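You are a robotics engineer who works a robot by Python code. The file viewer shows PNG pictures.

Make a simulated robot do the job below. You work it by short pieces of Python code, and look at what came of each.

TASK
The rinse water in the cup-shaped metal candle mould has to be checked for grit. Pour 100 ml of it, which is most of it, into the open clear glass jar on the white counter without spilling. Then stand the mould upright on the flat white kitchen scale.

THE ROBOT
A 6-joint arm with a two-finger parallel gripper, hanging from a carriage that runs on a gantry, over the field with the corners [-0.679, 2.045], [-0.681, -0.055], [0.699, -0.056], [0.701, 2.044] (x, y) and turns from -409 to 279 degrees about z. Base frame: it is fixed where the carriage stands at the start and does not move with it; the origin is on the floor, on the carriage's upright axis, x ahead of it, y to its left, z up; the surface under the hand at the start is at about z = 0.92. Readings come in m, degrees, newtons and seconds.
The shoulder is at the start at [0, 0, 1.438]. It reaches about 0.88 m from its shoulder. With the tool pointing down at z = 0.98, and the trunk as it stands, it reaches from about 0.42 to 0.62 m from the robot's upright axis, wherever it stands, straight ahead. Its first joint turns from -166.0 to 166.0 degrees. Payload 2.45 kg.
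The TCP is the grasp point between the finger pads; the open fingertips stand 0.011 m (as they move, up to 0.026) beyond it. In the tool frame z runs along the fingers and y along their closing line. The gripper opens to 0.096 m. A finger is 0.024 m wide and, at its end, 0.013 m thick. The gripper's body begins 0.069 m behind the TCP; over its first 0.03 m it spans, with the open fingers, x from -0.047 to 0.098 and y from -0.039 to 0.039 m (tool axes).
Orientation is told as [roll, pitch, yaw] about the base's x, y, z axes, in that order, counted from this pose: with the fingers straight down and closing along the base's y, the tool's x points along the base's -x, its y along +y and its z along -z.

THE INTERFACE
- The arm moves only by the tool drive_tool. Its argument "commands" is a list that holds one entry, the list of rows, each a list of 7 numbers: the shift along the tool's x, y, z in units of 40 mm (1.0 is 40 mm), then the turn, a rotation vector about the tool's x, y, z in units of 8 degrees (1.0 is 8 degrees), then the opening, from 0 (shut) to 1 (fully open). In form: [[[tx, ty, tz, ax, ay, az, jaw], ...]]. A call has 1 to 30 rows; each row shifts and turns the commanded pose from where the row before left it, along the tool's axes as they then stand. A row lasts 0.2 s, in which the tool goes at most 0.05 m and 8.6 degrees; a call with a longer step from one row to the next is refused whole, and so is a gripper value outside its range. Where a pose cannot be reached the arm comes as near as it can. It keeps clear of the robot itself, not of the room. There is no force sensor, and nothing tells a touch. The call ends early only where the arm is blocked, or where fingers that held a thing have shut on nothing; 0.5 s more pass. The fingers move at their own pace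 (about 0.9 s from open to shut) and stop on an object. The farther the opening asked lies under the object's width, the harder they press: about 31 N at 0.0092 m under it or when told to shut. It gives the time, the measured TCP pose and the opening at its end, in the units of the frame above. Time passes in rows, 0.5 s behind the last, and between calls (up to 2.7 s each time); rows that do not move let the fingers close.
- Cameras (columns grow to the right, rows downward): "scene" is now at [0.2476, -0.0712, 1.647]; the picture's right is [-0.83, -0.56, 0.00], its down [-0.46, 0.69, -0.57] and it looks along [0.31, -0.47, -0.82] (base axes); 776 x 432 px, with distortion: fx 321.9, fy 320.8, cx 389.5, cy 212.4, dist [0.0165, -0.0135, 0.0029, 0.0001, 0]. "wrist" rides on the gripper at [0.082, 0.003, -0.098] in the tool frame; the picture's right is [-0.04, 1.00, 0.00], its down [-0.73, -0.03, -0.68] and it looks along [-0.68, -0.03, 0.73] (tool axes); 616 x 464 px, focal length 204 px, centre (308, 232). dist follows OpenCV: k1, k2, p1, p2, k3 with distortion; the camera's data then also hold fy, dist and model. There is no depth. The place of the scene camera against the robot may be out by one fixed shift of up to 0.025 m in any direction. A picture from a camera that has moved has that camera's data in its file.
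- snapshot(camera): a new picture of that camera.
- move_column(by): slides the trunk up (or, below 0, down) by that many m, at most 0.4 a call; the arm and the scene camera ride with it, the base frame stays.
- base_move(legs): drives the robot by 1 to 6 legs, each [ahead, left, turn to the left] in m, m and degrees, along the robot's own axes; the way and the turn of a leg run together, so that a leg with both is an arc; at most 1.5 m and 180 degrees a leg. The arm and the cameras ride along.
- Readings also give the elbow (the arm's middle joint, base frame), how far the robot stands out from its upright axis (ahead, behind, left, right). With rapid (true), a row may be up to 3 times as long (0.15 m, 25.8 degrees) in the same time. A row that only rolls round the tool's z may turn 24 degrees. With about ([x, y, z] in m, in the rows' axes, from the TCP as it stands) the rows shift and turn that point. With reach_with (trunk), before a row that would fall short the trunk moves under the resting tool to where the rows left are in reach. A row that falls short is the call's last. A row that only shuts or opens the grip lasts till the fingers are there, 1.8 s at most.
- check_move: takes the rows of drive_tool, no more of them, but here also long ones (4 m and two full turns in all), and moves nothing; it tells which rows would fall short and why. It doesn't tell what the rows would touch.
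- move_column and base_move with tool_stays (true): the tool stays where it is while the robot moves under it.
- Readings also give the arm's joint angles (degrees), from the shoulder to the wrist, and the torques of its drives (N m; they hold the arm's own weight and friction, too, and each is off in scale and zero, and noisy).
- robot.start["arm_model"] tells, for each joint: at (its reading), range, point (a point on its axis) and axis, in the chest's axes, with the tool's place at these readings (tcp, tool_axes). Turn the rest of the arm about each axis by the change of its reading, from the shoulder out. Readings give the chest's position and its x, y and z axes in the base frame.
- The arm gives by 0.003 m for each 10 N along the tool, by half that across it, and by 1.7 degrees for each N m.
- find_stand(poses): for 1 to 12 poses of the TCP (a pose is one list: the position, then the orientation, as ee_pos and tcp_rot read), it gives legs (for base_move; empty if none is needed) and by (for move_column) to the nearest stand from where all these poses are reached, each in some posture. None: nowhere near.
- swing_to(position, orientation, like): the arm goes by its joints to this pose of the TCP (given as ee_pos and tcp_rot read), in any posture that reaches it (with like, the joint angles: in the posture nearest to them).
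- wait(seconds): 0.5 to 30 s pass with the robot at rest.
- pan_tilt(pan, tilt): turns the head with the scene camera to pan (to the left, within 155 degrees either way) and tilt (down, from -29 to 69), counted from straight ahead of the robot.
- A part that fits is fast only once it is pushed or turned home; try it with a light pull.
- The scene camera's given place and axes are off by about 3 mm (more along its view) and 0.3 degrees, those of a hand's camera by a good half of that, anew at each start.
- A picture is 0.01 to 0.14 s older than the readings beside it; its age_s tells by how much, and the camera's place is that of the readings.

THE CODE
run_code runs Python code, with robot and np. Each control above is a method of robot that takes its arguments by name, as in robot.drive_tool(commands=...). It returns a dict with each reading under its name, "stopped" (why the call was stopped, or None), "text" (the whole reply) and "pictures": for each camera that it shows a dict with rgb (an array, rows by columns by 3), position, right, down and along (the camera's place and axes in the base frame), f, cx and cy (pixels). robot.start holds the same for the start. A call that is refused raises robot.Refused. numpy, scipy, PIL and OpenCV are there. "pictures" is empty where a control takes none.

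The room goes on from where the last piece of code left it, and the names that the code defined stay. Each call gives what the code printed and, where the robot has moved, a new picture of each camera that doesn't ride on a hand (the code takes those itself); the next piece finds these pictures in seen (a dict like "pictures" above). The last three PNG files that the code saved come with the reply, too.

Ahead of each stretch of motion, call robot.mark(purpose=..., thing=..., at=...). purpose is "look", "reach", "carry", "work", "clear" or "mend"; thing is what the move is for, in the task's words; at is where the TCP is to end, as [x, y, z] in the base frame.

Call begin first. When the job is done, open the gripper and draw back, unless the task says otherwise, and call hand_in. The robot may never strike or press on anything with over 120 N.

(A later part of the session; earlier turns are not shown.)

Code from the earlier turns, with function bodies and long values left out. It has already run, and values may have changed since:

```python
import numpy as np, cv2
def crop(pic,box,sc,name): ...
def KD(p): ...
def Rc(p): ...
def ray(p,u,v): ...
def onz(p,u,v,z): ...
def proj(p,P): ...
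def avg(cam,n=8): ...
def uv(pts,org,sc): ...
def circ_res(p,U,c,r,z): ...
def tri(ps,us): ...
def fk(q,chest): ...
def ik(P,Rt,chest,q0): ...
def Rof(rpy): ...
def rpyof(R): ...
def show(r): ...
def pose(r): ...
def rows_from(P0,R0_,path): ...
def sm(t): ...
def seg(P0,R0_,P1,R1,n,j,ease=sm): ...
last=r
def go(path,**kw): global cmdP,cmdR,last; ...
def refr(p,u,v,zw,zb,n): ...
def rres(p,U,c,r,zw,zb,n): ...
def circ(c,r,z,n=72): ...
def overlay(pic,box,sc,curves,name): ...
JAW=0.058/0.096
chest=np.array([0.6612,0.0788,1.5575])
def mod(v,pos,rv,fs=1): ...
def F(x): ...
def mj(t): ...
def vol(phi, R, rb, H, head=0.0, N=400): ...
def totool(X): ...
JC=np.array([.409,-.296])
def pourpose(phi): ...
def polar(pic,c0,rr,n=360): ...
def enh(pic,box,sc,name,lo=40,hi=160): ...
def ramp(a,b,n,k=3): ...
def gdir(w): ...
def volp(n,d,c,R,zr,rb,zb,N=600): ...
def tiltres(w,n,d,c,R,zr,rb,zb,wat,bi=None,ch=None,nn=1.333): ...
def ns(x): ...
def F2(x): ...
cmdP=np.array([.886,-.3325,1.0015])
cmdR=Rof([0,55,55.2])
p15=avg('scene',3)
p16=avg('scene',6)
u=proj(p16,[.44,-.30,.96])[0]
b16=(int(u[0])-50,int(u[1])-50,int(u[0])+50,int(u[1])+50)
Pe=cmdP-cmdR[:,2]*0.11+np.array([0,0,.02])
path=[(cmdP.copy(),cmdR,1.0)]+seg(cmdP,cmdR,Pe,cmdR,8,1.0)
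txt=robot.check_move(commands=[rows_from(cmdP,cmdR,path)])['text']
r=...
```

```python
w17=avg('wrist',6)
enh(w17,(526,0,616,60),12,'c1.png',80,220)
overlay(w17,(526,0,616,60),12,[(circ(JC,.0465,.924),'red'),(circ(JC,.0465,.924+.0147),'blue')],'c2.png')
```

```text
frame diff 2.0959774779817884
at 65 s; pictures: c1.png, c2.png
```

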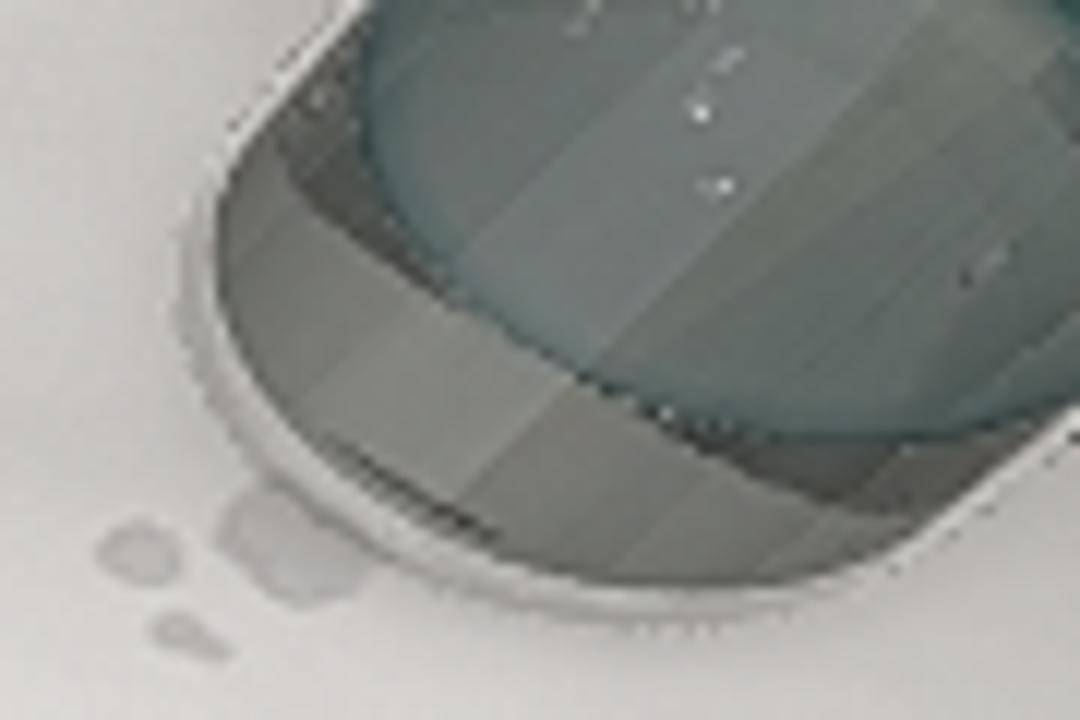

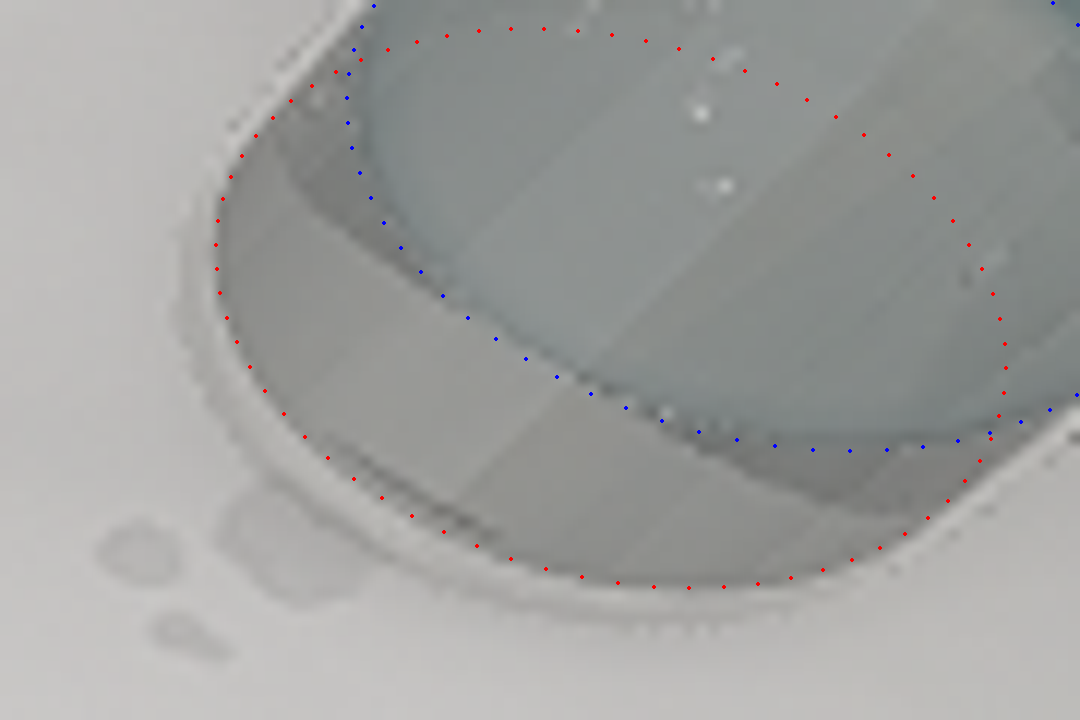

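Request:
hand_in()

```text
Handed in.
```

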